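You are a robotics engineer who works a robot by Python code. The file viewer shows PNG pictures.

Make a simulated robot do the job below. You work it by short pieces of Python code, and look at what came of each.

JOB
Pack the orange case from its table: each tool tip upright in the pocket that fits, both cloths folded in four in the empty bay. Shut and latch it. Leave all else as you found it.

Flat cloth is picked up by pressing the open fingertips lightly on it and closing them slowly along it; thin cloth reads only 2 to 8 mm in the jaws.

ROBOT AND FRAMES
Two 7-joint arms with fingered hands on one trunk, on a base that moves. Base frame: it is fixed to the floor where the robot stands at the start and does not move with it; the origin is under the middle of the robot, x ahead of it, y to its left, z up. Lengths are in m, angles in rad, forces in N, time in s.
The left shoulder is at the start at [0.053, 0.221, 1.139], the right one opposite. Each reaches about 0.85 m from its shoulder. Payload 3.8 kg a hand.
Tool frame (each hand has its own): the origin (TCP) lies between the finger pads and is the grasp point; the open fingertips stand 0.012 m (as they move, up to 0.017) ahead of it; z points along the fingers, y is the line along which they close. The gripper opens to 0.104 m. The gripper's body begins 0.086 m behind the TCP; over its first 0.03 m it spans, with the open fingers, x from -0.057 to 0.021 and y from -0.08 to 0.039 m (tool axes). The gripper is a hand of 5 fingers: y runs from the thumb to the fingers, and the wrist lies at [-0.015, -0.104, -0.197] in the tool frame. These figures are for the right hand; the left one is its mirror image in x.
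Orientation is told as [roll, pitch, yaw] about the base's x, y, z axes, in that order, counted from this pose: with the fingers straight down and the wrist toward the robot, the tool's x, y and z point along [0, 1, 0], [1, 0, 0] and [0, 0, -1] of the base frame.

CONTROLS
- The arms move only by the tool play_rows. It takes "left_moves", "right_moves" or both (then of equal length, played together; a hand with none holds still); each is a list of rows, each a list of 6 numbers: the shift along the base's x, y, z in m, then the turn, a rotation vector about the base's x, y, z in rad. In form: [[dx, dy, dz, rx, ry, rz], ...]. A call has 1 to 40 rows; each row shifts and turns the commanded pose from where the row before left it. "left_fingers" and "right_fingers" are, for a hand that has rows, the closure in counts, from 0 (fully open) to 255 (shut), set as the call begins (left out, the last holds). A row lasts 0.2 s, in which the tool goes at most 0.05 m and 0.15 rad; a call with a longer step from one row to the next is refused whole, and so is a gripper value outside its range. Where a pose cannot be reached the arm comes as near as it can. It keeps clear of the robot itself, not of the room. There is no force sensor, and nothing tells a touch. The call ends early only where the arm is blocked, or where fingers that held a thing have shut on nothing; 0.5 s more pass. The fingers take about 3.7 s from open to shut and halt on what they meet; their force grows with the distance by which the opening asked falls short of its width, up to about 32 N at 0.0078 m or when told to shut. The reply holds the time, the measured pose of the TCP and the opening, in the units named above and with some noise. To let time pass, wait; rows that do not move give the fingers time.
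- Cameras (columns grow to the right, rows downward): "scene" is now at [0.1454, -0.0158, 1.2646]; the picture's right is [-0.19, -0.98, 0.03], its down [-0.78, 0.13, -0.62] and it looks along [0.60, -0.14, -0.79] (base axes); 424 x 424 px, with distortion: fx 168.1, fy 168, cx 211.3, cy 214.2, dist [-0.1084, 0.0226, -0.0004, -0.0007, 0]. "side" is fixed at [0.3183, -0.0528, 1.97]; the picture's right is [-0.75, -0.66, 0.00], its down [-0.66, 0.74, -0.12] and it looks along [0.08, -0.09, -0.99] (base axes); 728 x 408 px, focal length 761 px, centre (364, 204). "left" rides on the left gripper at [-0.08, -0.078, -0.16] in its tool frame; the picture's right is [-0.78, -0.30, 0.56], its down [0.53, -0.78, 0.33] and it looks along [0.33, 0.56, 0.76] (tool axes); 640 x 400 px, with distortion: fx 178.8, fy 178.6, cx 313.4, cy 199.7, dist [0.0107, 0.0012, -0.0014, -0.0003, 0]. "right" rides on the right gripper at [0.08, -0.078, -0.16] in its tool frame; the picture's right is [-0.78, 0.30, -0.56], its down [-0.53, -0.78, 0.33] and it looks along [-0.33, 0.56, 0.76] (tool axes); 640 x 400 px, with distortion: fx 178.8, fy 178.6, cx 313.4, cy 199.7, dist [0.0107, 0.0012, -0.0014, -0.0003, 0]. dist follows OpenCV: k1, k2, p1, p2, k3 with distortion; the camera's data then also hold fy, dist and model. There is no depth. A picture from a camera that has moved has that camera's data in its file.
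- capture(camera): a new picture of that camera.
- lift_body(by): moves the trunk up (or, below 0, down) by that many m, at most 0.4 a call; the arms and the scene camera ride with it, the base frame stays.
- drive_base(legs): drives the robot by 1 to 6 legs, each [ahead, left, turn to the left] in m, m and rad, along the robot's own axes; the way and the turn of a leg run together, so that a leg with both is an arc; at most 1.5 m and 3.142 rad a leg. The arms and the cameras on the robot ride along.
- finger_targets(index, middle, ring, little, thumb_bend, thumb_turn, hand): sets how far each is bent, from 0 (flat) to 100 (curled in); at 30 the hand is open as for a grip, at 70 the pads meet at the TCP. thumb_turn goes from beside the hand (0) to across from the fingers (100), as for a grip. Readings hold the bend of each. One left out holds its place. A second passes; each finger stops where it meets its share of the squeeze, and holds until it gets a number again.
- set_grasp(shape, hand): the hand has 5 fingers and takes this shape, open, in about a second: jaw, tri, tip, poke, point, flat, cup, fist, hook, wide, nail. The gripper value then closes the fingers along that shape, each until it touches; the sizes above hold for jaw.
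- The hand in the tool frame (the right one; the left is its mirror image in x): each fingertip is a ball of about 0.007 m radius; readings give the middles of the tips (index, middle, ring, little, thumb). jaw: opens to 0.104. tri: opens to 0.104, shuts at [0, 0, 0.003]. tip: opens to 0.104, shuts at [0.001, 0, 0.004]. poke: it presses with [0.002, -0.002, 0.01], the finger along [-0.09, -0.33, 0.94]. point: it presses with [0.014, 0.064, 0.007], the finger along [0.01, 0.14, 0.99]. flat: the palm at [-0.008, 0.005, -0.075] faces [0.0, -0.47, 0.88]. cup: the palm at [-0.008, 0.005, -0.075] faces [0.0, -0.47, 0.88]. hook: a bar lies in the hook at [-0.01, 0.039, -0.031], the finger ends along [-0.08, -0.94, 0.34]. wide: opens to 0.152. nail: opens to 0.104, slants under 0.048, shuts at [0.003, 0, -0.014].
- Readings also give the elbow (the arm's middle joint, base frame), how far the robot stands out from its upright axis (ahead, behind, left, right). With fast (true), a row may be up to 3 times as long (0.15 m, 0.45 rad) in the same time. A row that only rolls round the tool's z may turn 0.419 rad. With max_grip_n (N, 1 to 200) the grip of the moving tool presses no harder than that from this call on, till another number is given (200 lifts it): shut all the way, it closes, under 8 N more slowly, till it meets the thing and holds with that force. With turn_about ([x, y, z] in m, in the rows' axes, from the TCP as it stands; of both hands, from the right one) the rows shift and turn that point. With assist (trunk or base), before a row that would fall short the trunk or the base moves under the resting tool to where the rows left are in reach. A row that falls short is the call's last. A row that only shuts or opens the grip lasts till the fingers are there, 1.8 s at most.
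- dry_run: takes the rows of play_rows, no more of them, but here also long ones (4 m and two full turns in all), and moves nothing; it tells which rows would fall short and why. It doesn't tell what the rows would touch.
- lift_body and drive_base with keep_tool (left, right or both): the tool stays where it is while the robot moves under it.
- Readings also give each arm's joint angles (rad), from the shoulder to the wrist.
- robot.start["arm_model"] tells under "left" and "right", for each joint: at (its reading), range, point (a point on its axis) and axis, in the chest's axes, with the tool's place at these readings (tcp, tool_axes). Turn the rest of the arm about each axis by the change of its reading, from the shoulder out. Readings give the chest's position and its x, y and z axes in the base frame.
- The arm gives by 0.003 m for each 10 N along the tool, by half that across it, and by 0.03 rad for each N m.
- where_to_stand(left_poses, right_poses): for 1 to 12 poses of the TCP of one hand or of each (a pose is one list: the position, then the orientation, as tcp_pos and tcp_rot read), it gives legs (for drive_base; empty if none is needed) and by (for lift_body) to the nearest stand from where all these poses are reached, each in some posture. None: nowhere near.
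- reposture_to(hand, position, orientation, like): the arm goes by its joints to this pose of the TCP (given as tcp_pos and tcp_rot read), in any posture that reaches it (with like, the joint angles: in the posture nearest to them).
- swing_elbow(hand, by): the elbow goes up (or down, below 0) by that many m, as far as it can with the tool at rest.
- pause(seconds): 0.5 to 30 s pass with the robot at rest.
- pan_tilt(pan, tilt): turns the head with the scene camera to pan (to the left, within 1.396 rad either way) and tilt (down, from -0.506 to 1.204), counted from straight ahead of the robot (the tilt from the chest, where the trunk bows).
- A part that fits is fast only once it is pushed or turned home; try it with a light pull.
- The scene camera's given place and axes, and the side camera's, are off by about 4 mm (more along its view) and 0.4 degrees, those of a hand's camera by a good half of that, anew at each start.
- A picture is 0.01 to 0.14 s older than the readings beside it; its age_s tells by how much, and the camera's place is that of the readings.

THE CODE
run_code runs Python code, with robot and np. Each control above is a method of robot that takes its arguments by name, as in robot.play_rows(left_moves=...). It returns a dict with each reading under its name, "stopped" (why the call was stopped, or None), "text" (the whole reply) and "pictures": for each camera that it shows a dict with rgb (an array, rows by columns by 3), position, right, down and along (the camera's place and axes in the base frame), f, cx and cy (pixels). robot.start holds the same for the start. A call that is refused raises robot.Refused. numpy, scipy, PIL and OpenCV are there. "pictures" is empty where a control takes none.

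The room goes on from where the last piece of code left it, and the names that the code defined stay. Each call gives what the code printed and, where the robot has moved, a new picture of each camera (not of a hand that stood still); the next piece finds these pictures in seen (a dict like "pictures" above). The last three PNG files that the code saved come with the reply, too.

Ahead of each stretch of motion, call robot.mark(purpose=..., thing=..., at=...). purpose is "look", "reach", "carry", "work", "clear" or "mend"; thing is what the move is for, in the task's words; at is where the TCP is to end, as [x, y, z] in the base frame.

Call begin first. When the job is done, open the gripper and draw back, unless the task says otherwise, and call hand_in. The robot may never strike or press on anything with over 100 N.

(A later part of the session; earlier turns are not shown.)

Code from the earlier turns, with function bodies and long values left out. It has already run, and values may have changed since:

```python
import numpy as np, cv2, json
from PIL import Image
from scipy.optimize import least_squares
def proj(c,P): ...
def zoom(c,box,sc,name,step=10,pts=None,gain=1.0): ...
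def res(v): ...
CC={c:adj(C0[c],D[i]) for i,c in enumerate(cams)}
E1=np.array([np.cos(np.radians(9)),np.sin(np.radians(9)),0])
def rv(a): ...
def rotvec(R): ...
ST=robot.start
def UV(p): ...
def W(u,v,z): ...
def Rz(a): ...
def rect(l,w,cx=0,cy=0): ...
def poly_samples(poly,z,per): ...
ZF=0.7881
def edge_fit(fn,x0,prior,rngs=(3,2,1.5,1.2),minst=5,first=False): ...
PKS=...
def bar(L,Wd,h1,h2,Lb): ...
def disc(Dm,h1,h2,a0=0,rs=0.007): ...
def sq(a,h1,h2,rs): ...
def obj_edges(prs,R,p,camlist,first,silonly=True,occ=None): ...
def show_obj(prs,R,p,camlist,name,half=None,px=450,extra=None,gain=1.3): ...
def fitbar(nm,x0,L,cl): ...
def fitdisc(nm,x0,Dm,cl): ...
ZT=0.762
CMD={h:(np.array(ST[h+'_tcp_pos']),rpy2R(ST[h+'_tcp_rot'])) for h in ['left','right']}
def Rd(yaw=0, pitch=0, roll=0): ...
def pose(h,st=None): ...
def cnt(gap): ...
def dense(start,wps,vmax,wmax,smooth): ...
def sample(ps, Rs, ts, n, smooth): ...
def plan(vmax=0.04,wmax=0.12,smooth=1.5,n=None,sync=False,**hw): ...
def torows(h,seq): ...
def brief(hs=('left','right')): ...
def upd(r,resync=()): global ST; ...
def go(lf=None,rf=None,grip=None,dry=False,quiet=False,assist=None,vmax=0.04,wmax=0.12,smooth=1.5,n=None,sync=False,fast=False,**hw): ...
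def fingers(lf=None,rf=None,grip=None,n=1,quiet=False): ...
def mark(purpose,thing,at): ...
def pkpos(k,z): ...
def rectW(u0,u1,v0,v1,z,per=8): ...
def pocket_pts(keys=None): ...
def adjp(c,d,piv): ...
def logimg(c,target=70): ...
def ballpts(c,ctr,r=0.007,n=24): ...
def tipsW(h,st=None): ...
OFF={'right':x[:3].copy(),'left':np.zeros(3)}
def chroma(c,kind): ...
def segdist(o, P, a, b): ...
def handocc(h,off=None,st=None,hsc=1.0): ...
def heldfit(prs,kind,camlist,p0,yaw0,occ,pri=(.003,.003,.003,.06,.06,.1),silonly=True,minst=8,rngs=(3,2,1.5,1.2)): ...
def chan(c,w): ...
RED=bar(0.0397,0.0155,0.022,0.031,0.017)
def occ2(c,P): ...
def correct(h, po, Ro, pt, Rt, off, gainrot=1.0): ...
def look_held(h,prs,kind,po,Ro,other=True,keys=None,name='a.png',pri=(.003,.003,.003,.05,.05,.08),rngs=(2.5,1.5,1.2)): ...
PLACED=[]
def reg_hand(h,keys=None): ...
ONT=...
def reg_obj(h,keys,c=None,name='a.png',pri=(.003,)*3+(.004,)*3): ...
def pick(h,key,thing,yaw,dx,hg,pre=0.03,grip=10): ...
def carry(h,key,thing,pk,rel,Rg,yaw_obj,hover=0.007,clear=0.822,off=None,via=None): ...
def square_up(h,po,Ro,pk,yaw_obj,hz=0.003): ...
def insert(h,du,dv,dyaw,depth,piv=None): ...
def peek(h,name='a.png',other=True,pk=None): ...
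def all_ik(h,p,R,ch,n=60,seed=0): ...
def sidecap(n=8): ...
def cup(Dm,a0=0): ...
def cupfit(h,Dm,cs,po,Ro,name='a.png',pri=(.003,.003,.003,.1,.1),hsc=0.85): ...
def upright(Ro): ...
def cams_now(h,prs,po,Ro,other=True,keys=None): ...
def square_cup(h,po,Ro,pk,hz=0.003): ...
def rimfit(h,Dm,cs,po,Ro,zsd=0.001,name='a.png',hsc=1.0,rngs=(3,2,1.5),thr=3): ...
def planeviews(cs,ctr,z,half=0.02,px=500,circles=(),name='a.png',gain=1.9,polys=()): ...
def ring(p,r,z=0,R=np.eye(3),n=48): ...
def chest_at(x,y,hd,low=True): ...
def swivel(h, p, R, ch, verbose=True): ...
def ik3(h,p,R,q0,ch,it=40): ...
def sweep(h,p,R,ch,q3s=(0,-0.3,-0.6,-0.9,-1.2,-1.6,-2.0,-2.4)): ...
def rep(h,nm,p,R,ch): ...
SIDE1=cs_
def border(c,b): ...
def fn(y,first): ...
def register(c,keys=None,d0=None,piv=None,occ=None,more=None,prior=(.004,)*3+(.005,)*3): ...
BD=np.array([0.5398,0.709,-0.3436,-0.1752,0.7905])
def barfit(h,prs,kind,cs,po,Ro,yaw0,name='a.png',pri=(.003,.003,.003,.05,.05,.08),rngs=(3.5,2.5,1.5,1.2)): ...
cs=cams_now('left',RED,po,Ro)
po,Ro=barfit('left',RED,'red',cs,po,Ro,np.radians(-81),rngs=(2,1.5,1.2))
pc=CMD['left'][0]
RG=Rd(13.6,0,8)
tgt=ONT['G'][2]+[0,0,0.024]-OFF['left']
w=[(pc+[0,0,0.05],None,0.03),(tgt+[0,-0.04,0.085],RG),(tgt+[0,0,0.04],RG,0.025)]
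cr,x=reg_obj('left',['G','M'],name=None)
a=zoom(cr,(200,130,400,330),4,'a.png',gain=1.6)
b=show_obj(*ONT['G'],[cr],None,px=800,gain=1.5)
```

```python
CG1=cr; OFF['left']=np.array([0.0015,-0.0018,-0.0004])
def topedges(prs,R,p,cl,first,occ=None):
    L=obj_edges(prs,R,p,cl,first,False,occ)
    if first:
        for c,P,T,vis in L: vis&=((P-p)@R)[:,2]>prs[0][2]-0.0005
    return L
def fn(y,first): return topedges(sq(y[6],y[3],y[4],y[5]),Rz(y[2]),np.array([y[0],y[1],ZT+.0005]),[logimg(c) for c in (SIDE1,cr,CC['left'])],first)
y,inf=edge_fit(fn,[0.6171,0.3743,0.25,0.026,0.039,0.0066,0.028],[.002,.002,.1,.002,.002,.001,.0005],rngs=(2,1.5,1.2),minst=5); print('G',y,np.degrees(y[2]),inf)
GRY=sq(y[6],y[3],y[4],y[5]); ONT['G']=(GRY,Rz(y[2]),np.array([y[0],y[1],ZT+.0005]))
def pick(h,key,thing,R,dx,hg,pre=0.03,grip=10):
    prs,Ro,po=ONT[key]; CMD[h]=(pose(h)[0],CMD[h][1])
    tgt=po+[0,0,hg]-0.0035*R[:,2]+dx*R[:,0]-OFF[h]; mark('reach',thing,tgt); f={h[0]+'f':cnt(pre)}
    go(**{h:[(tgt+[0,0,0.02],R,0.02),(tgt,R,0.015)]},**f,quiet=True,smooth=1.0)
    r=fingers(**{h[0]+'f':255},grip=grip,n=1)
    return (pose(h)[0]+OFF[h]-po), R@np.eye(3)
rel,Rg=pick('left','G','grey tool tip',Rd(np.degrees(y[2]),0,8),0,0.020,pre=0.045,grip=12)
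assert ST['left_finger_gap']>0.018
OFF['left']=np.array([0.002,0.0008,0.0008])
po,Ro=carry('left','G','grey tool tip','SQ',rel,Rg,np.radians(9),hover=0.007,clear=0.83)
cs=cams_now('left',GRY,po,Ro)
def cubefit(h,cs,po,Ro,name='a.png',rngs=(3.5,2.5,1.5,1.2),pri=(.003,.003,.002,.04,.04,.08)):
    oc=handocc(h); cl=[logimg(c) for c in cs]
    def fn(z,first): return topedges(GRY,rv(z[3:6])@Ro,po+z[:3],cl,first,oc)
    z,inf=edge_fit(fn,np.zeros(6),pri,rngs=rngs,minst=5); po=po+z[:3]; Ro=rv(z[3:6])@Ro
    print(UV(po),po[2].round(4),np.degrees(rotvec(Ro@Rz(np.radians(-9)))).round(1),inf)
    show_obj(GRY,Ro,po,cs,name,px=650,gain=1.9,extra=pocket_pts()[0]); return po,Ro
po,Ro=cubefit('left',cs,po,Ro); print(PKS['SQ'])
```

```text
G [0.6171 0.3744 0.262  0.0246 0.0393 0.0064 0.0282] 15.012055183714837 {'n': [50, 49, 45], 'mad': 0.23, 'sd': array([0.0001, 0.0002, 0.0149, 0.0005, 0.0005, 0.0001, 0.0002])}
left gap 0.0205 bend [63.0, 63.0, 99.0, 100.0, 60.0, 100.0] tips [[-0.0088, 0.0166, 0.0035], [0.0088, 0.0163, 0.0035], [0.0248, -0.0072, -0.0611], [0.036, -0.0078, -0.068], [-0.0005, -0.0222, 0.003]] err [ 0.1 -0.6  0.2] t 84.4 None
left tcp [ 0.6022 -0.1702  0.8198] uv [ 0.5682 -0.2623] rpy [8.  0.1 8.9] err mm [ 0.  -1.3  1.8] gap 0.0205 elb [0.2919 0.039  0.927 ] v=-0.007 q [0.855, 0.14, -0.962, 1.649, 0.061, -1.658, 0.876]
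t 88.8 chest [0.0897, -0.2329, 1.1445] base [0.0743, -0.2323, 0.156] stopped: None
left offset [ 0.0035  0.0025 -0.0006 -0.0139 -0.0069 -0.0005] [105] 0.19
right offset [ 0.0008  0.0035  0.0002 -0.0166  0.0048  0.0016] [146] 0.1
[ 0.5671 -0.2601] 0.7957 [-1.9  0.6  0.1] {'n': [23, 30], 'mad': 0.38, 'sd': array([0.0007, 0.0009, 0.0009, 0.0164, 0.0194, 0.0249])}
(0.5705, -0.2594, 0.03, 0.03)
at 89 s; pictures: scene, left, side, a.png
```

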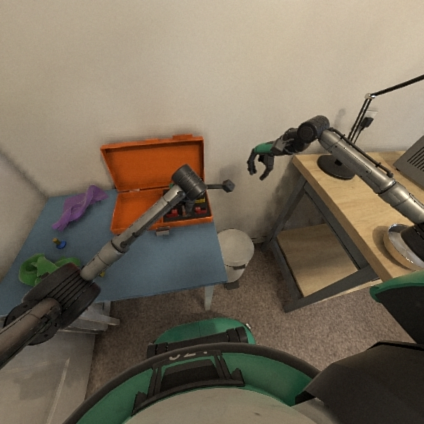

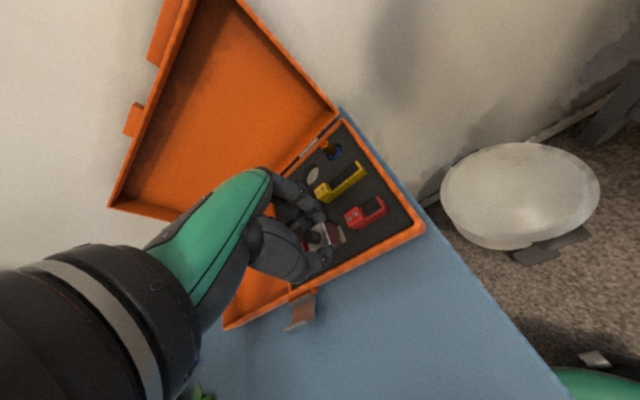

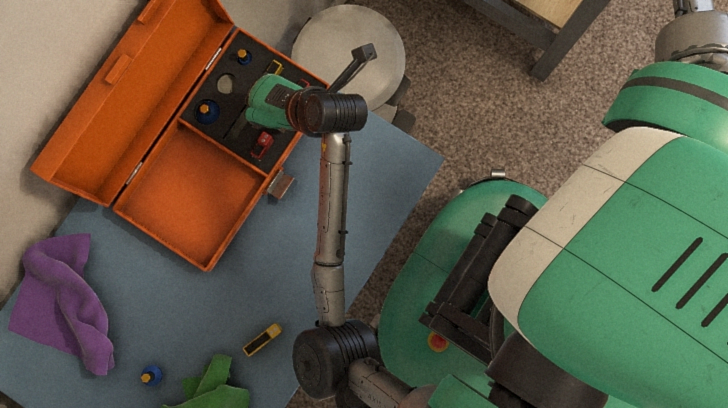

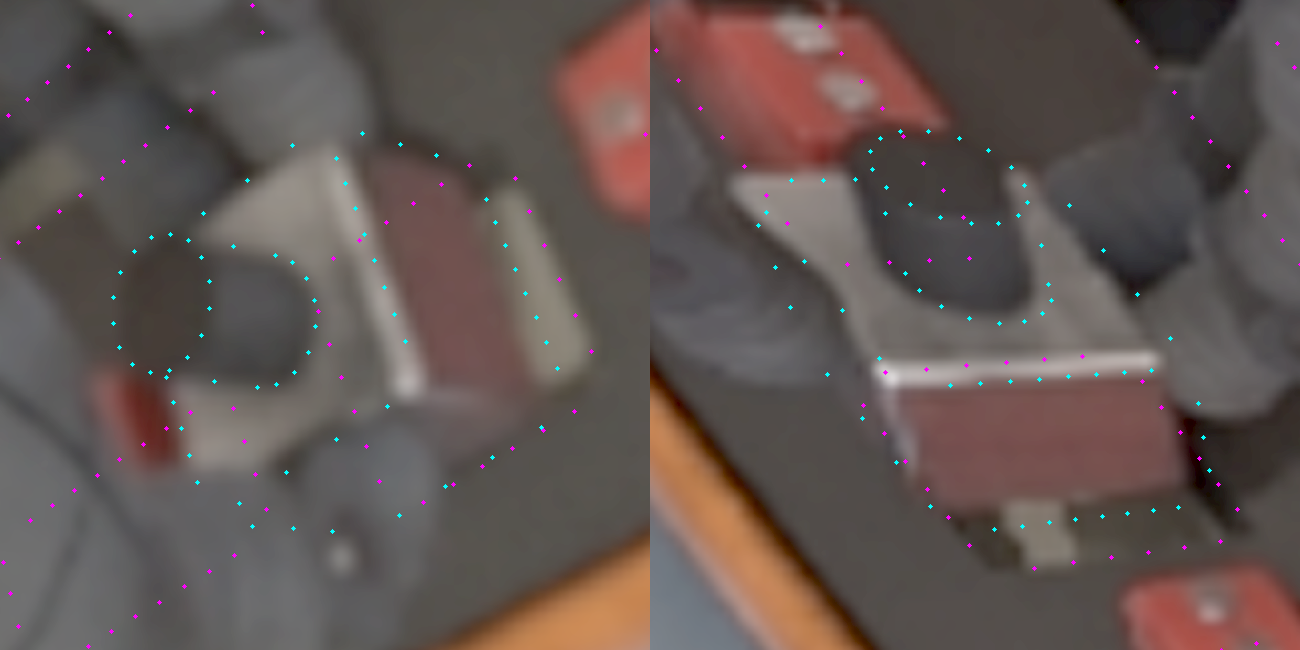

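```python
a=zoom(cs[0],(300,210,356,262),14,'a.png',gain=1.9,step=5)
q=proj(cs[1],po+[0,0,0.015])[0]; x0,y0=int(q[0]-30),int(q[1]-26)
b=zoom(cs[1],(x0,y0,x0+60,y0+52),14,'a.png',gain=1.9,step=5); print(x0,y0)
Image.fromarray(np.hstack([a,b])).save('a.png')
```

```text
102 73
at 89 s; pictures: a.png
```

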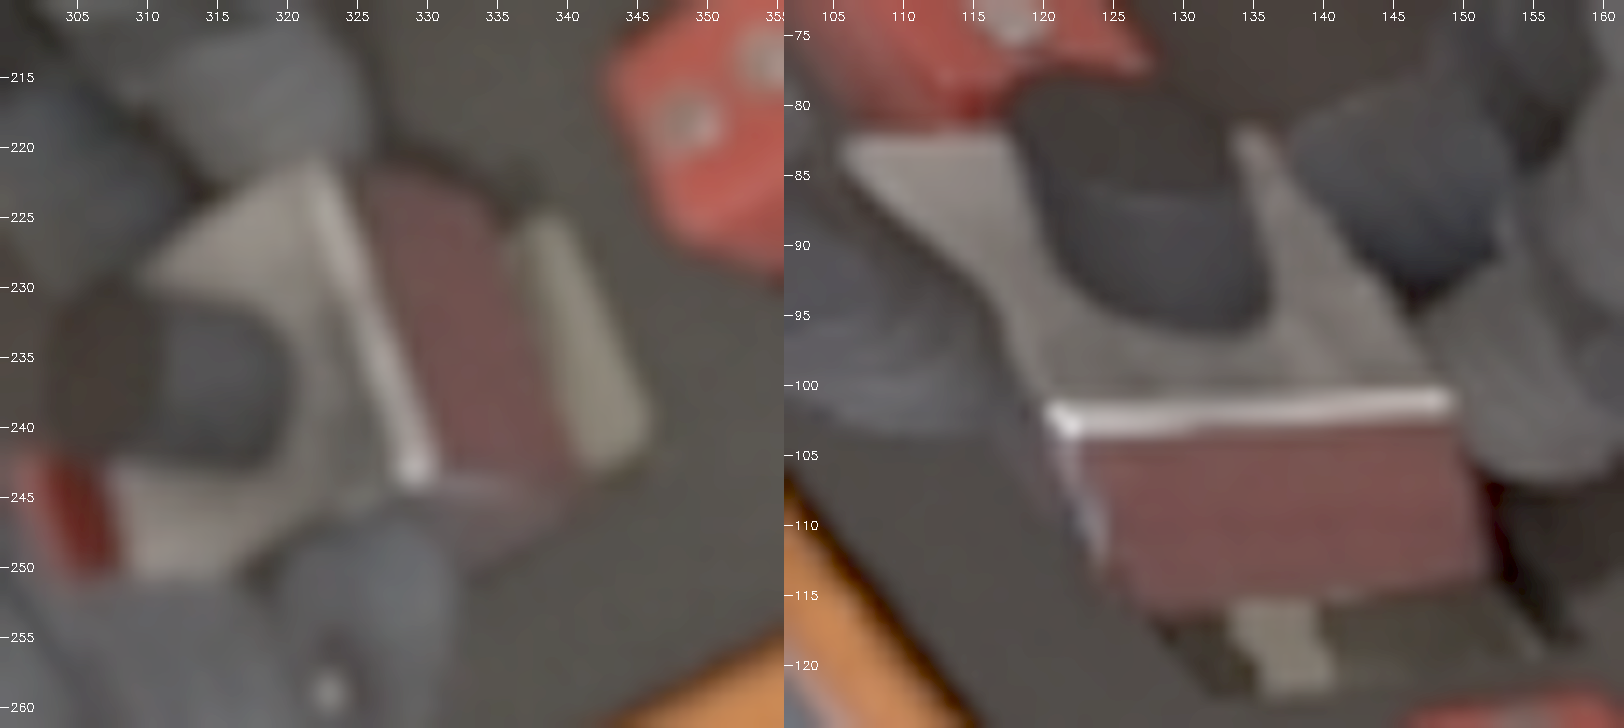

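```python
def cubepts(a,h): s=a/2; return {'tnr':(-s,-s,h),'tfr':(s,-s,h),'tnl':(-s,s,h),'tfl':(s,s,h),'bnr':(-s,-s,0),'bfr':(s,-s,0),'knob':(0,0,0.0395)}
ob=[(0,'tnr',(329,243)),(0,'tfr',(322.2,220.8)),(0,'bnr',(341,244.3)),(0,'bfr',(334,224)),(0,'knob',(307,236)),(1,'tnr',(121.7,102.7)),(1,'tfr',(149.3,101)),(1,'tnl',(105.5,83)),(1,'tfl',(135,81.5)),(1,'bnr',(126.5,116.8)),(1,'bfr',(152,113.3)),(1,'knob',(125.5,82))]
def r(z):
    R=rv(z[3:6])@Rz(np.radians(9)); Pm=cubepts(z[6],z[7]); return np.concatenate([proj(cs[i],z[:3]+R@np.array(Pm[k]))[0]-uv for i,k,uv in ob])
so=least_squares(r,np.r_[po,0,0,0,0.027,0.024],x_scale=0.01); z=so.x
print(UV(z[:3]),z[2],np.degrees(z[3:6]),z[6:],so.fun.round(1),np.sqrt(np.diag(np.linalg.inv(so.jac.T@so.jac)))*0.4)
```

```text
[ 0.5656 -0.2613] 0.8013181282440806 [ 3.3092 -1.6602 -0.8959] [0.0253 0.0243] [ 1.1  0.3 -1.  -0.3  1.4  0.9 -0.5  0.3 -0.5 -0.3 -0.1  0.5 -0.5 -0.3  1.1 -0.6  0.3 -0.   0.5 -0.3 -0.4  0.  -0.2  0. ] [0.0003 0.0006 0.0008 0.0116 0.0091 0.0101 0.0002 0.0004]
at 89 s; pictures: none, as the robot has not moved
```

```python
for a_,zz in ((0.026,0.797),(0.027,0.797),(0.026,0.799)):
    def r2(z): return np.r_[r(np.r_[z,a_,0.0245]),(z[2]-zz)/0.001*0.6]
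    so=least_squares(r2,np.r_[po,0,0,0],x_scale=0.01); z=so.x; print(a_,UV(z[:3]),z[2].round(4),np.degrees(z[3:6]),so.fun.round(1))
a=zoom(cs[0],(280,110,450,300),5,'a.png',gain=1.7,pts=proj(cs[0],np.r_[pocket_pts()[0],border(cs[0],BD)[0]]))
```

```text
0.026 [ 0.5663 -0.2594] 0.7985 [ 2.4481 -1.1808 -0.2894] [ 0.9  0.7 -1.3  0.   1.5  1.3 -0.6  0.7 -0.6  0.3  0.2  0.6  0.  -0.3  0.9 -0.6  0.5 -0.1  0.7  0.   0.   0.2  0.2  0.1  0.9]
0.027 [ 0.5665 -0.2586] 0.7975 [ 1.98   -0.7103  0.1368] [ 1.1  1.  -1.4 -0.3  1.8  1.7 -0.6  0.4 -0.9  0.5  0.2  0.8  0.8 -0.2  0.1 -1.   0.7 -0.5  0.5  0.3  0.6  0.4  0.4 -0.1  0.3]
0.026 [ 0.5661 -0.26  ] 0.7995 [ 2.7555 -1.2886 -0.4625] [ 1.   0.6 -1.2 -0.2  1.5  1.2 -0.5  0.4 -0.6  0.1  0.1  0.6  0.  -0.3  0.7 -0.8  0.5 -0.2  0.5 -0.   0.   0.2  0.1  0.   0.3]
at 89 s; pictures: a.png
```

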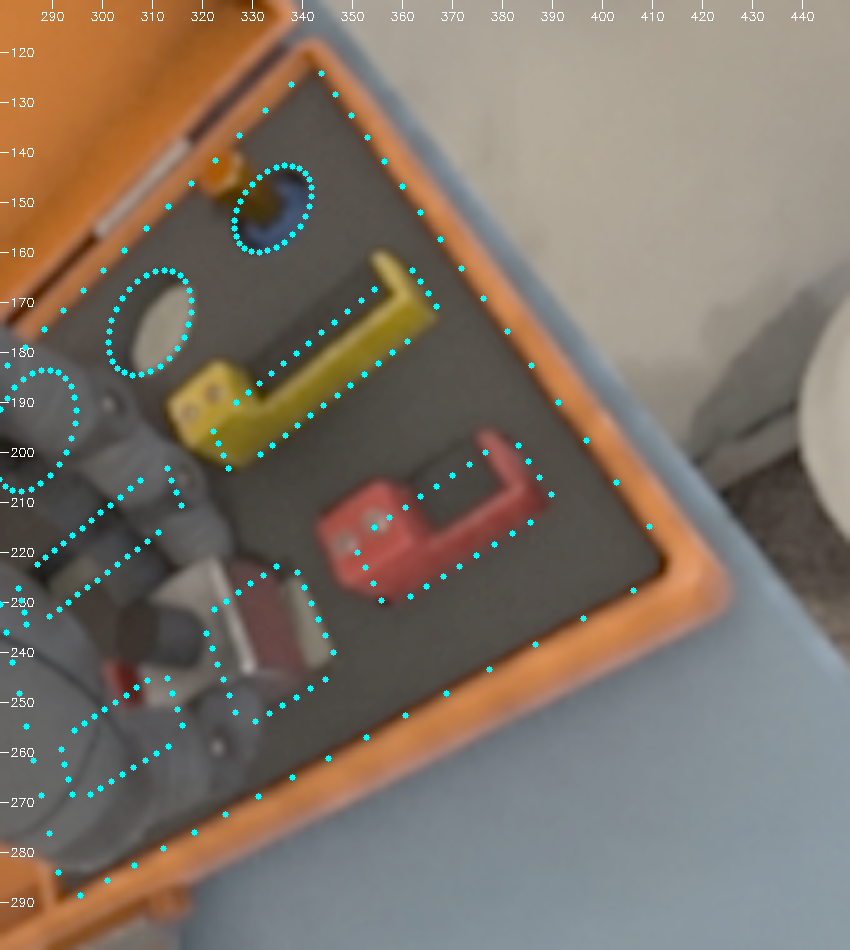

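```python
po=W(0.5663,-0.2594,0.798); Ro=rv(np.radians([1.5,-0.7,-0.3]))@Rz(np.radians(9))
po,Ro=square_up('left',po,Ro,'SQ',np.radians(9),hz=0.0035)
cs=cams_now('left',GRY,po,Ro)
def sqring(p,a,b,R,n=14): P,_=poly_samples(rect(a,b),0,n); return P@R.T+p
pc=pkpos('SQ',ZF); R9=Rz(np.radians(9))
planeviews(cs,pc,ZF,half=0.03,px=720,circles=[(sqring(pc,.03,.03,R9),(255,0,255)),(sqring(po,.028,.028,R9),(0,255,255)),(sqring(po+[0,0,0.025],.027,.027,R9),(255,255,0))]);
```

```text
corr mm [ 4.4  1.2 -6.5] [-1.5  0.7  0.3]
left tcp [ 0.6067 -0.1688  0.8122] uv [ 0.5728 -0.2616] rpy [6.8 0.9 8.9] err mm [ 0.1 -1.2  0.7] gap 0.02 elb [0.2899 0.04   0.9259] v=-0.006 q [0.846, 0.141, -0.946, 1.628, 0.077, -1.627, 0.873]
t 89.6 chest [0.0897, -0.2328, 1.1445] base [0.0743, -0.2323, 0.156] stopped: None
left offset [ 0.0024  0.0017  0.0009 -0.0184 -0.0027 -0.001 ] [96] 0.14
right offset [ 0.001   0.0033 -0.0004 -0.0139  0.0056  0.002 ] [140] 0.1
cam dir uv [-0.59 -0.8 ] tan 0.68
cam dir uv [-0.31 -0.95] tan 0.8
at 90 s; pictures: scene, left, side, a.png
```

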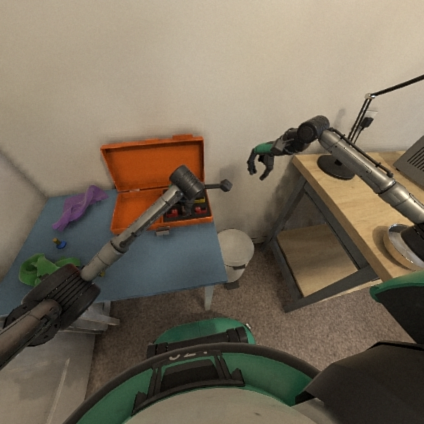

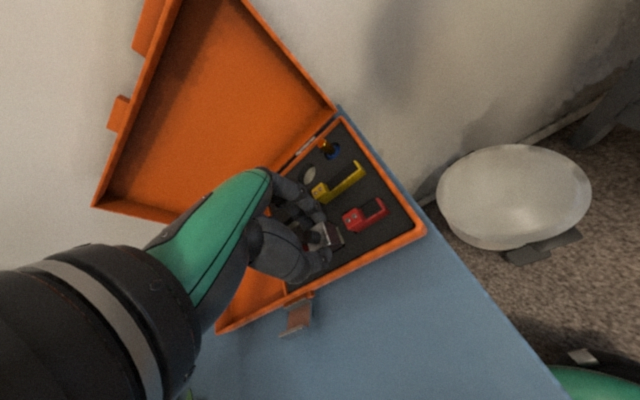

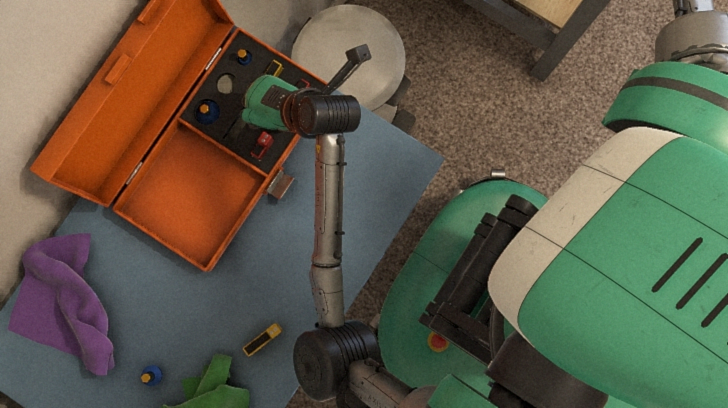

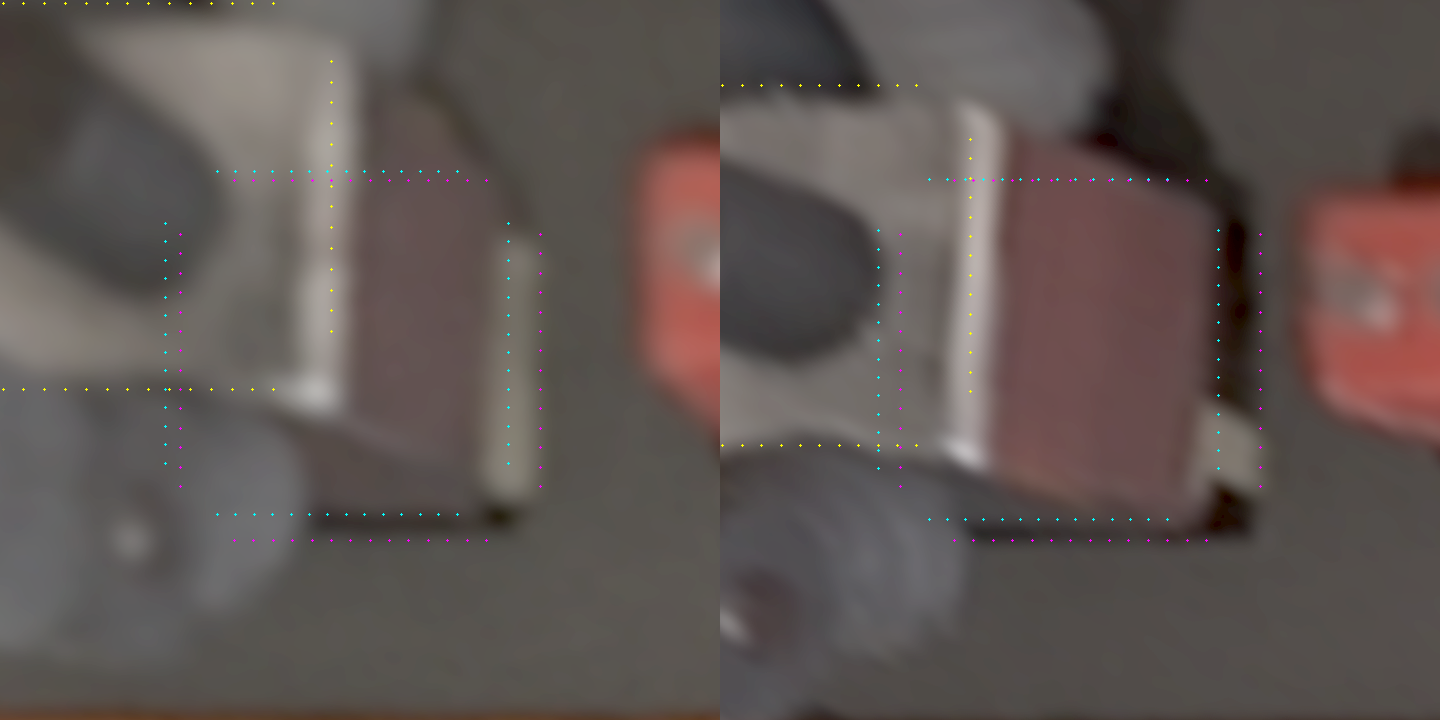

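```python
a=zoom(cs[0],(300,210,356,262),14,'a.png',gain=1.9,step=5)
q=proj(cs[1],po+[0,0,0.015])[0]; x0,y0=int(q[0]-30),int(q[1]-26)
b=zoom(cs[1],(x0,y0,x0+60,y0+52),14,'a.png',gain=1.9,step=5); print(x0,y0)
Image.fromarray(np.hstack([a,b])).save('a.png')
```

```text
106 75
at 90 s; pictures: a.png
```

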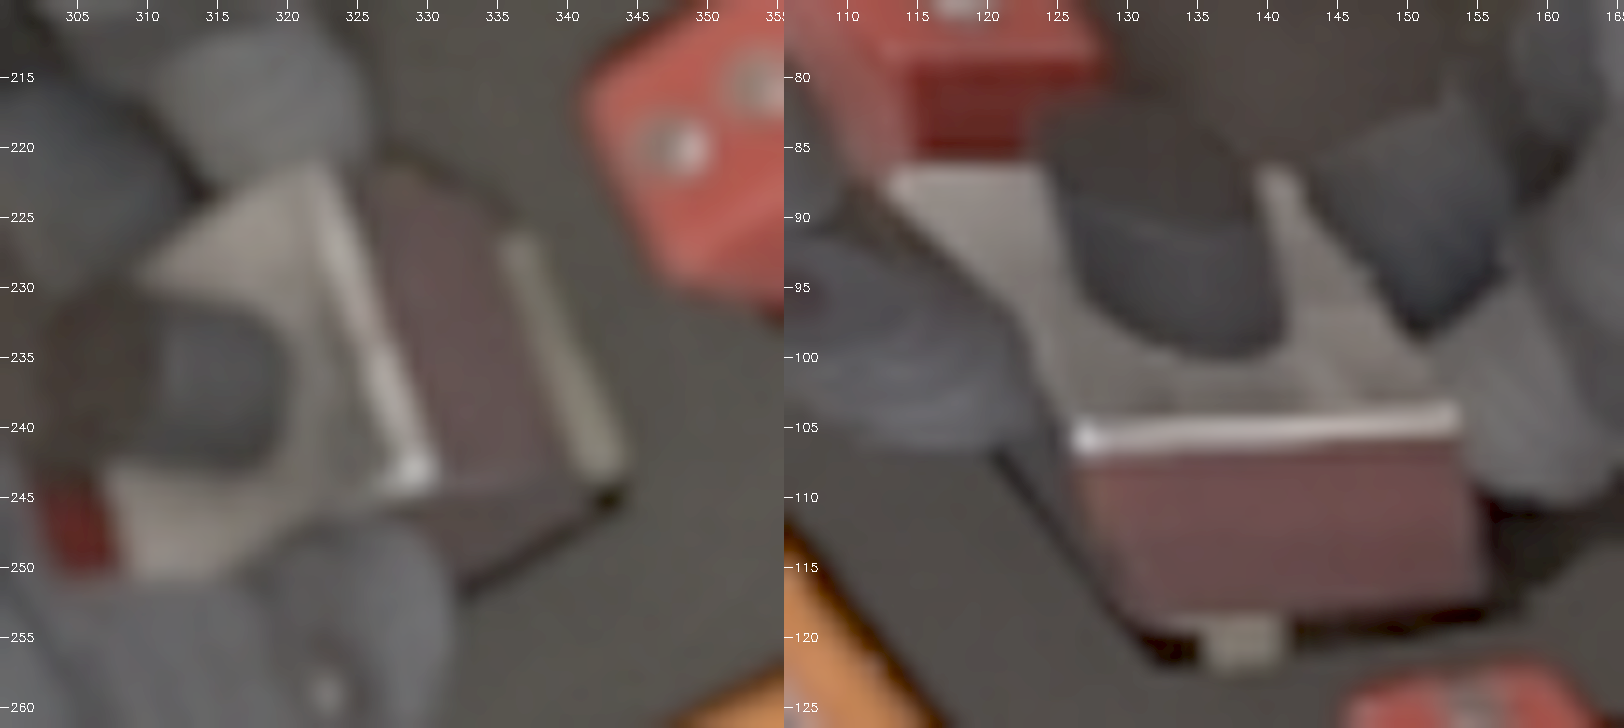

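```python
ob=[(0,'tnr',(329,243)),(0,'tfr',(322.0,221.2)),(0,'bnr',(341,244.2)),(0,'bfr',(334,224.3)),(0,'knob',(307,236)),(1,'tnr',(127.2,105.7)),(1,'tfr',(153.3,104)),(1,'tnl',(112.7,87)),(1,'tfl',(141,86.7)),(1,'bnr',(131.5,119.3)),(1,'bfr',(155.7,117.2)),(1,'knob',(131.3,86))]
for a_,zz in ((0.026,0.7915),):
    def r2(z): return np.r_[r(np.r_[z,a_,0.0245]),(z[2]-zz)/0.001*0.6]
    so=least_squares(r2,np.r_[po,0,0,0],x_scale=0.01); z=so.x; print(a_,UV(z[:3]),z[2].round(4),np.degrees(z[3:6]),so.fun.round(1))
planeviews(cs,pc,0.8165,half=0.025,px=700,circles=[(sqring(np.r_[pc[:2],0.8165],.028,.028,R9),(255,255,0))],gain=2.0);
```

```text
0.026 [ 0.5702 -0.2589] 0.7909 [ 0.1436 -0.495  -1.8531] [ 0.7  0.6 -0.7 -0.5  1.3  1.1 -0.1  0.  -0.4 -0.1 -0.2  0.2  0.2 -0.   0.6 -0.5  0.1 -0.6  0.2  0.2  0.2 -0.4  0.2 -0.1 -0.4]
cam dir uv [-0.59 -0.8 ] tan 0.81
cam dir uv [-0.31 -0.95] tan 0.89
at 90 s; pictures: a.png
```

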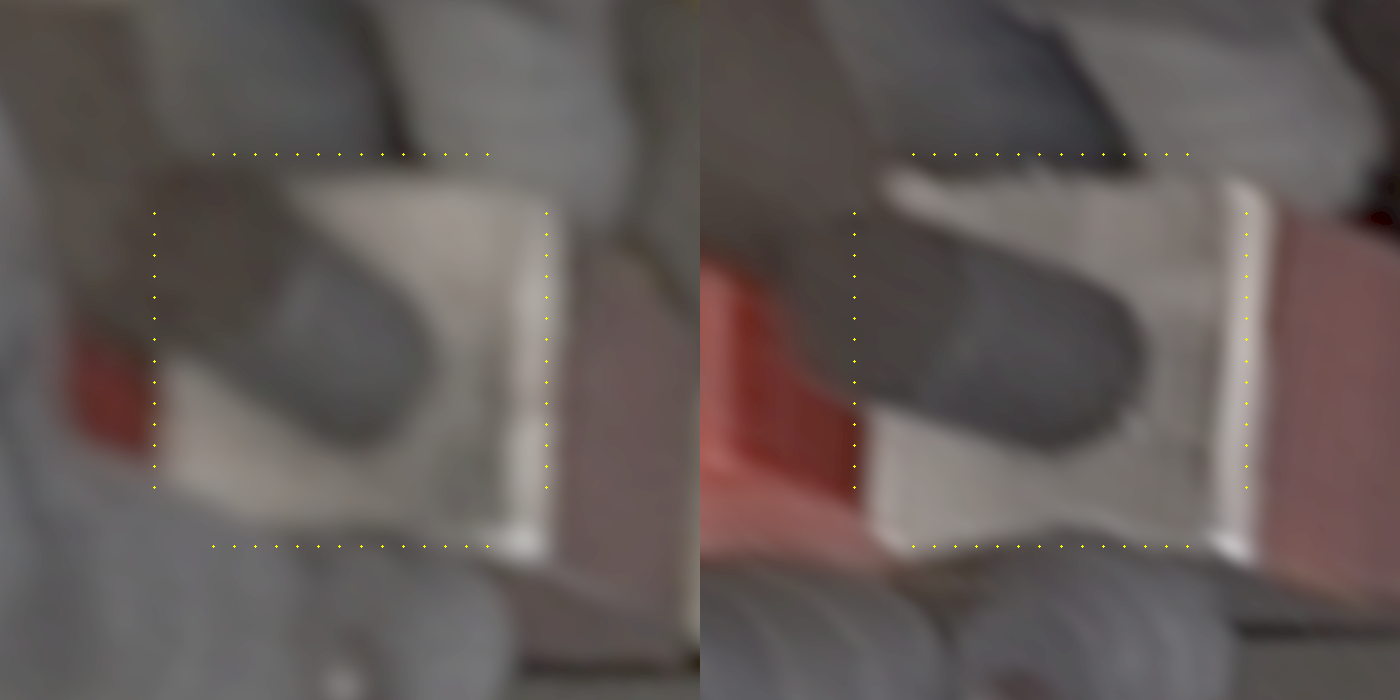

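```python
insert('left',0.0005,-0.0003,1.8,0.0115); print(ST['left_fingertips']); peek('left')
```

```text
left tcp [ 0.6071 -0.1676  0.8048] uv [ 0.5734 -0.2605] rpy [ 6.7  0.6 11. ] err mm [-0.   0.2  4.8] gap 0.02 elb [0.2891 0.0361 0.9229] v=-0.010 q [0.836, 0.131, -0.949, 1.604, 0.051, -1.621, 0.906]
t 90.8 chest [0.089, -0.2324, 1.1446] base [0.0743, -0.2322, 0.158] stopped: None
[[-0.009, 0.0158, 0.0043], [0.0088, 0.0163, 0.0035], [0.0249, -0.0052, -0.0654], [0.0366, -0.0051, -0.0699], [0.0015, -0.0218, 0.0028]]
at 91 s; pictures: scene, left, side, a.png
```

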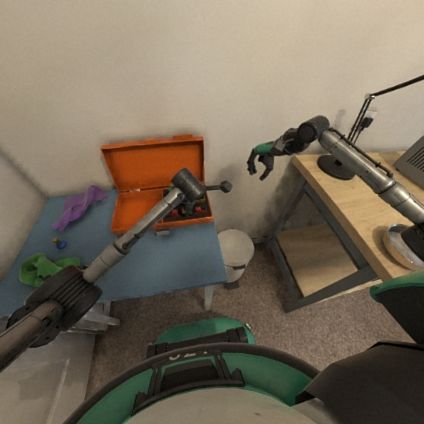

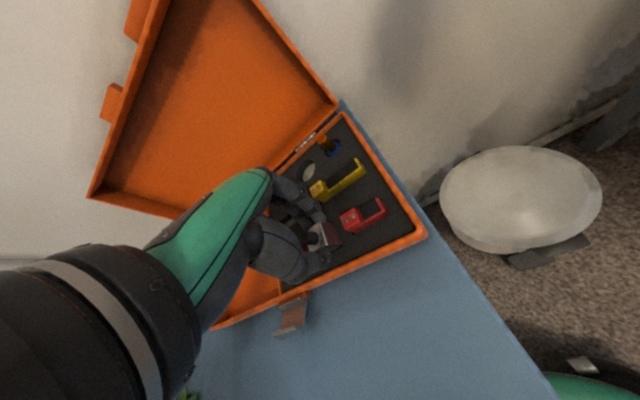

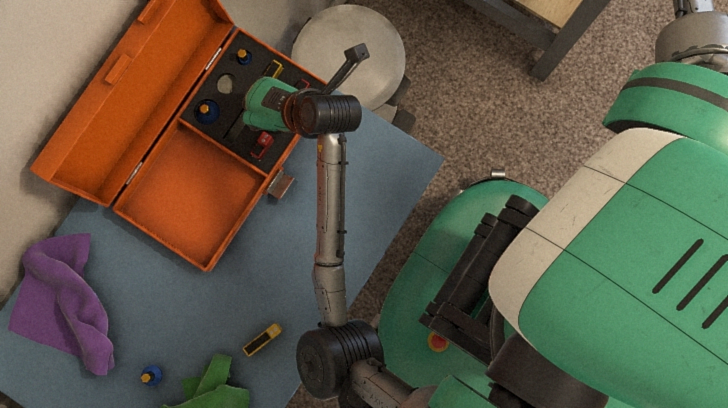

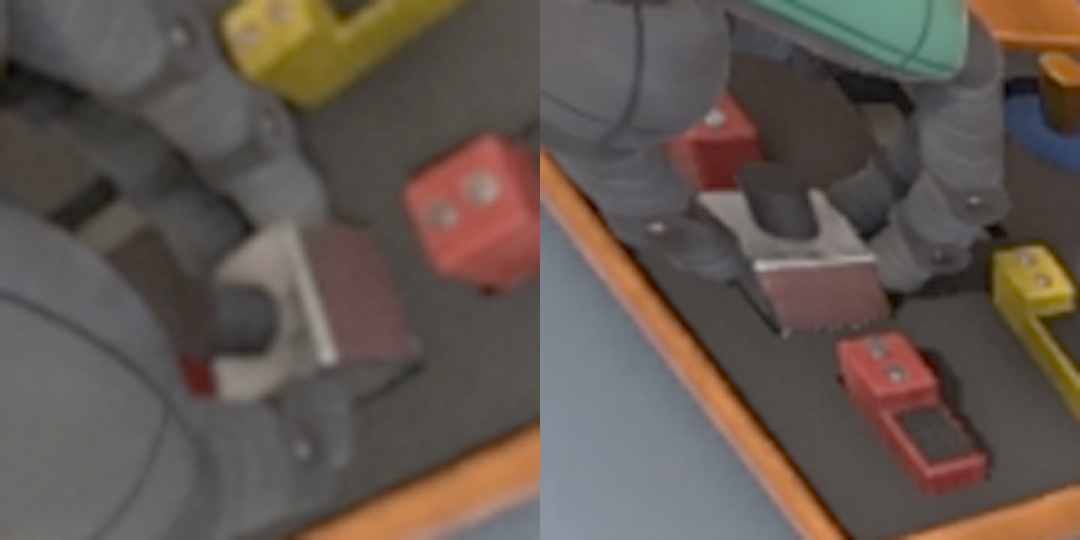

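```python
cs=cams_now('left',GRY,pkpos('SQ',ZF-0.003),R9)
a=planeviews(cs,pc,ZF,half=0.03,px=720,circles=[(sqring(pc,.03,.03,R9),(255,0,255)),(sqring(pc+[0,0,0.022],.027,.027,R9),(255,255,0))],name=None)
b=zoom(cs[0],(300,210,356,262),12,'a.png',gain=1.9,step=5); q=proj(cs[1],pc+[0,0,0.012])[0]; x0,y0=int(q[0]-32),int(q[1]-26)
c=zoom(cs[1],(x0,y0,x0+64,y0+52),12,'a.png',gain=1.9,step=5)
Image.fromarray(np.vstack([a,np.hstack([b,c])])).save('a.png'); print(pose('left')[0]+OFF['left'],tipsW('left')+OFF['left'])
```

```text
left offset [ 0.002   0.0019  0.0013 -0.0202 -0.0024 -0.0023] [99] 0.12
right offset [ 0.0005  0.0036  0.0001 -0.0163  0.0033  0.0006] [141] 0.1
cam dir uv [-0.57 -0.82] tan 0.7
cam dir uv [-0.32 -0.95] tan 0.8
[ 0.6091 -0.1657  0.8061] [[ 0.6262 -0.171   0.8007]
 [ 0.6234 -0.1536  0.8035]
 [ 0.6015 -0.1498  0.8741]
 [ 0.5995 -0.1388  0.8799]
 [ 0.5874 -0.1681  0.8038]]
at 91 s; pictures: a.png
```

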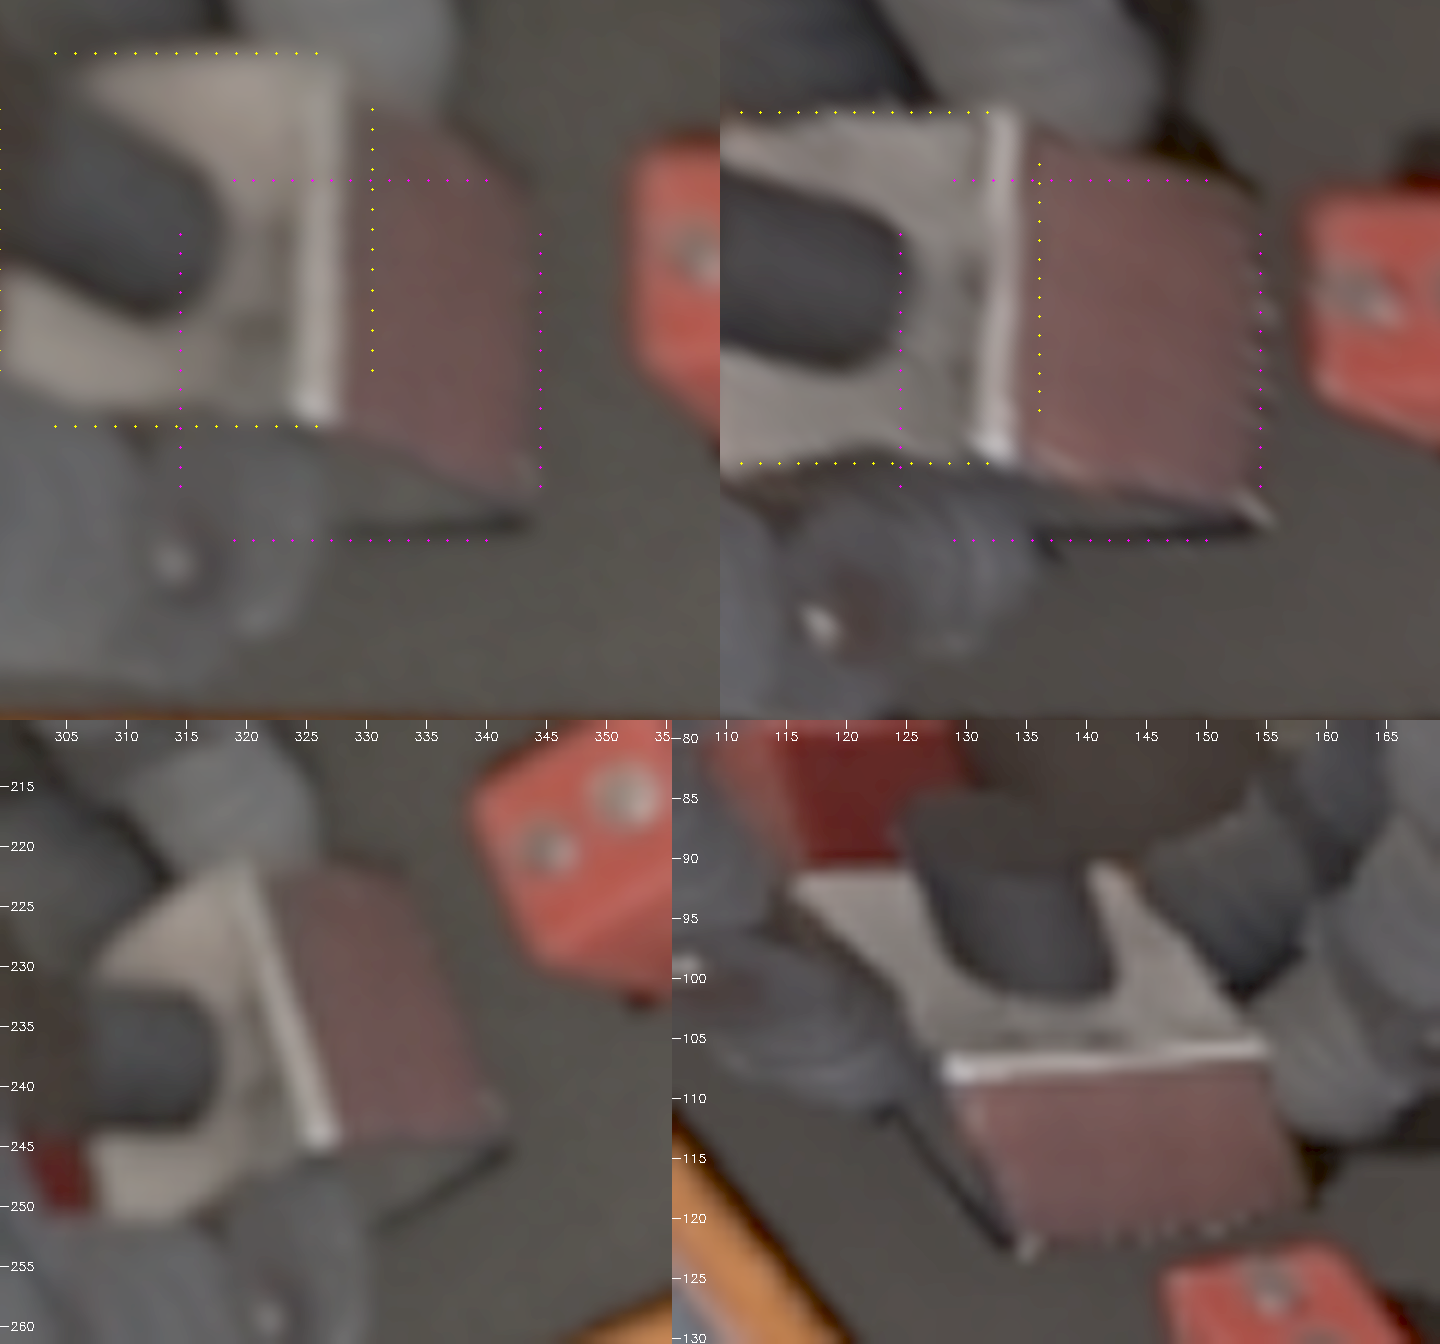

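```python
p,R=CMD['left']; mark('mend','grey tool tip',p)
go(left=[(p+[0,0,0.007],R,0.006),(p+[0,0,0.008]-0.0012*E1,Rz(np.radians(-0.7))@R,0.004)],smooth=0.8)
cs=cams_now('left',GRY,pkpos('SQ',ZF+0.002),R9)
def cubeview(ztop):
    a=planeviews(cs,pc,ZF,half=0.03,px=720,circles=[(sqring(pc,.03,.03,R9),(255,0,255)),(sqring(pc+[0,0,ztop],.027,.027,R9),(255,255,0))],name=None)
    b=zoom(cs[0],(300,210,356,262),12,'a.png',gain=1.9,step=5); q=proj(cs[1],pc+[0,0,0.012])[0]; x0,y0=int(q[0]-32),int(q[1]-26)
    c=zoom(cs[1],(x0,y0,x0+64,y0+52),12,'a.png',gain=1.9,step=5)
    Image.fromarray(np.vstack([a,np.hstack([b,c])])).save('a.png'); print(pose('left')[0]+OFF['left'])
cubeview(0.028)
```

```text
left tcp [ 0.6062 -0.1691  0.8094] uv [ 0.5723 -0.2618] rpy [ 6.7  0.7 10.4] err mm [ 0.3 -1.1  1.4] gap 0.0189 elb [0.289  0.0368 0.924 ] v=-0.009 q [0.841, 0.131, -0.946, 1.618, 0.058, -1.634, 0.895]
t 91.6 chest [0.0897, -0.2328, 1.1445] base [0.0744, -0.2323, 0.156] stopped: None
left offset [ 0.0022  0.0018  0.001  -0.0197 -0.0025 -0.0014] [102] 0.11
right offset [ 0.0011  0.0032 -0.0002 -0.0146  0.0063  0.0021] [140] 0.1
cam dir uv [-0.58 -0.82] tan 0.69
cam dir uv [-0.31 -0.95] tan 0.8
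[ 0.6084 -0.1673  0.8104]
at 92 s; pictures: scene, left, side, a.png
```

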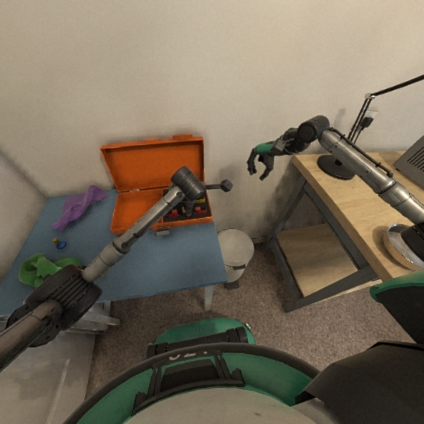

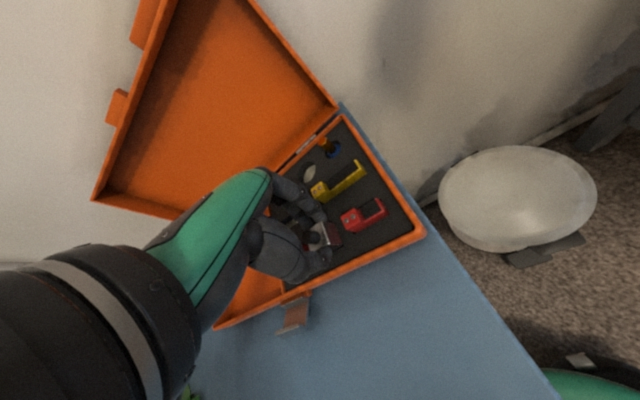

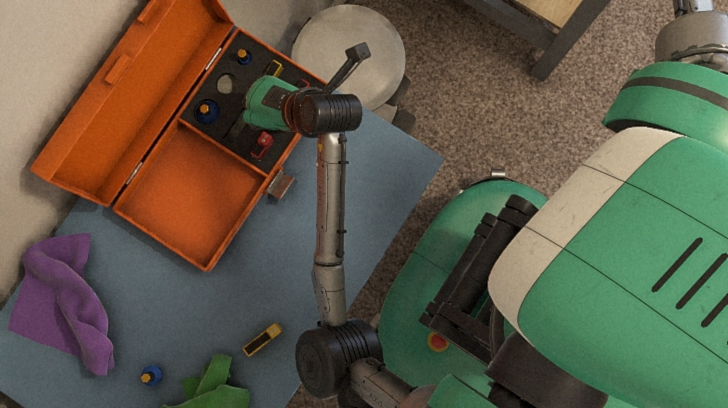

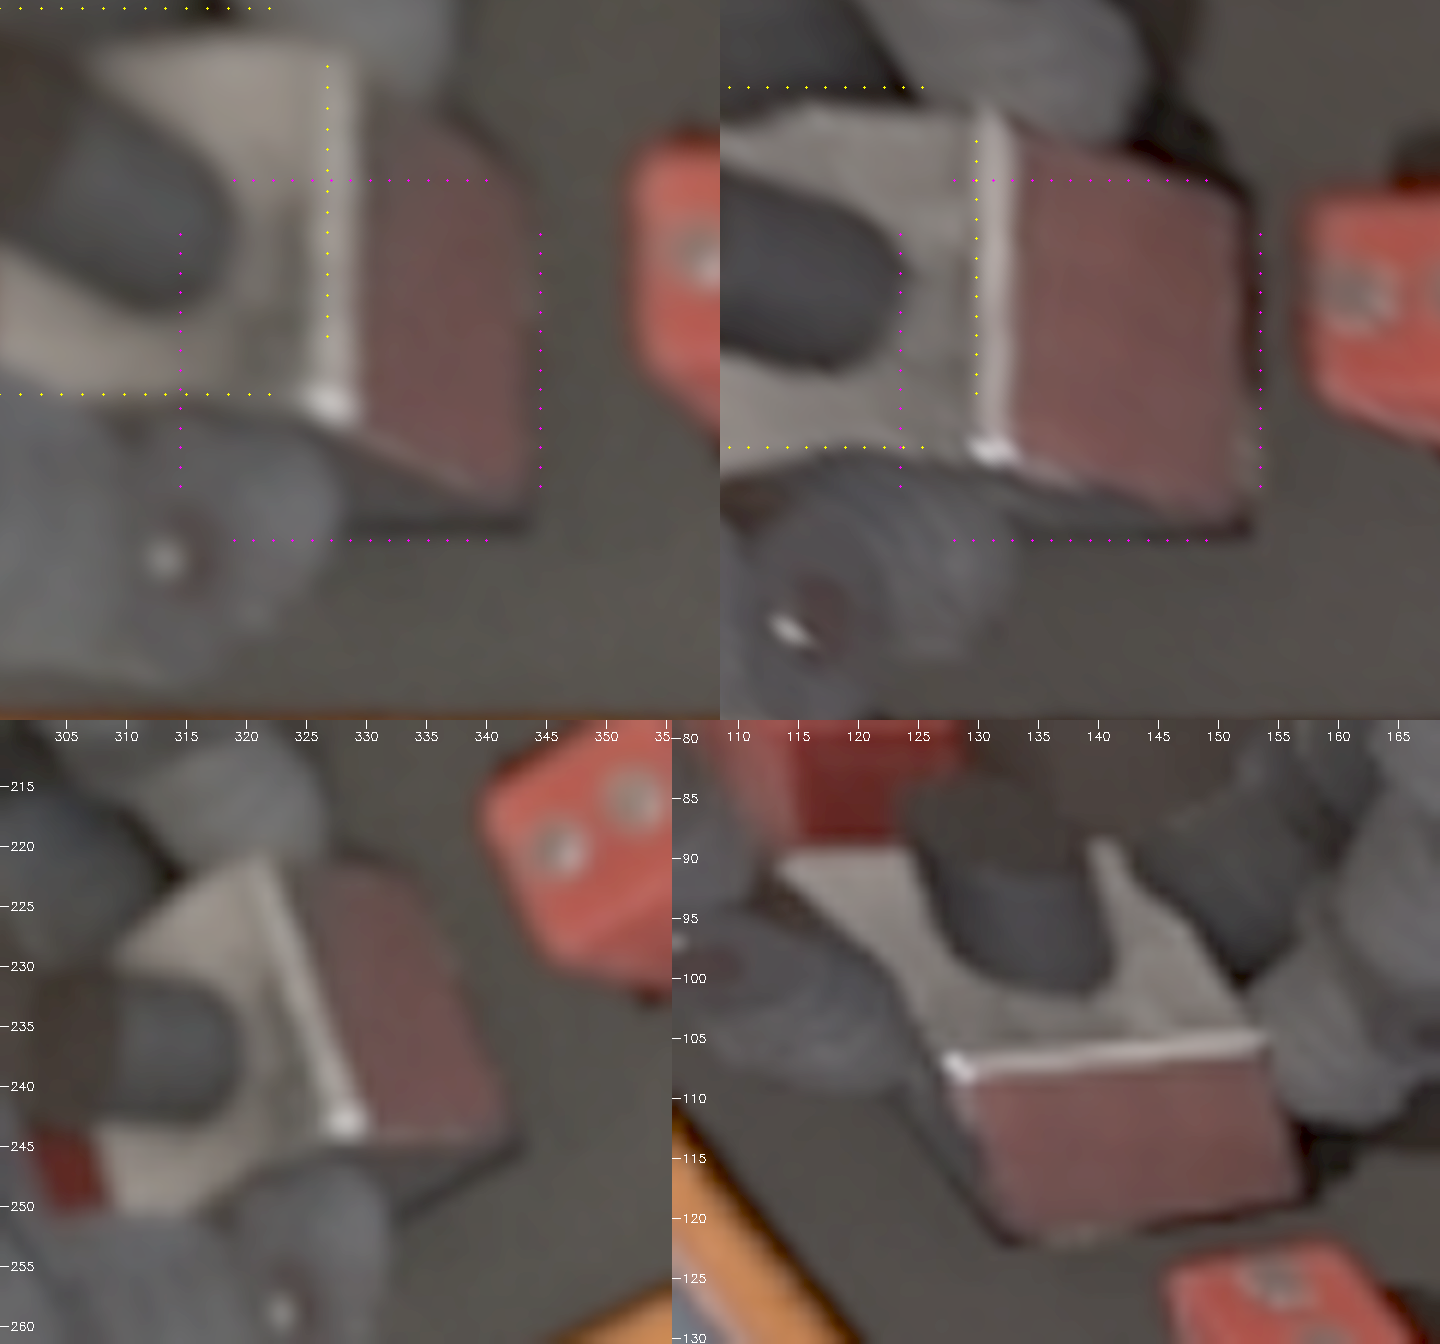

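```python
mark('carry','grey tool tip',CMD['left'][0]-[0,0,0.01])
po=W(0.5707,-0.2598,ZF+0.0007); Ro=rv(-np.radians(2.5)*E1)@R9
pn,Rn=correct('left',po,Ro,W(0.5704,-0.2594,ZF+0.001),R9,OFF['left']); print((pn-CMD['left'][0])*1000)
go(left=[(pn,Rn,0.004),(pn-[0,0,0.005],Rn,0.003)],smooth=0.8)
cs=cams_now('left',GRY,pkpos('SQ',ZF-0.003),R9); cubeview(0.021)
```

```text
[-0.2113 -0.5836  0.2538]
left tcp [ 0.6057 -0.1694  0.8069] uv [ 0.5717 -0.2621] rpy [ 8.8  0.7 10.4] err mm [-0.  -0.8  3.6] gap 0.0189 elb [0.2921 0.0318 0.9262] v=-0.014 q [0.852, 0.117, -0.967, 1.593, 0.038, -1.648, 0.89]
t 92.4 chest [0.0895, -0.2326, 1.1446] base [0.0744, -0.2323, 0.156] stopped: None
left offset [ 0.0022  0.0018  0.0011 -0.0187 -0.0028 -0.0003] [99] 0.19
right offset [ 0.0011  0.0033 -0.0003 -0.0151  0.0049  0.0022] [141] 0.1
cam dir uv [-0.55 -0.83] tan 0.75
cam dir uv [-0.31 -0.95] tan 0.8
[ 0.6079 -0.1676  0.808 ]
at 92 s; pictures: scene, side, a.png
```

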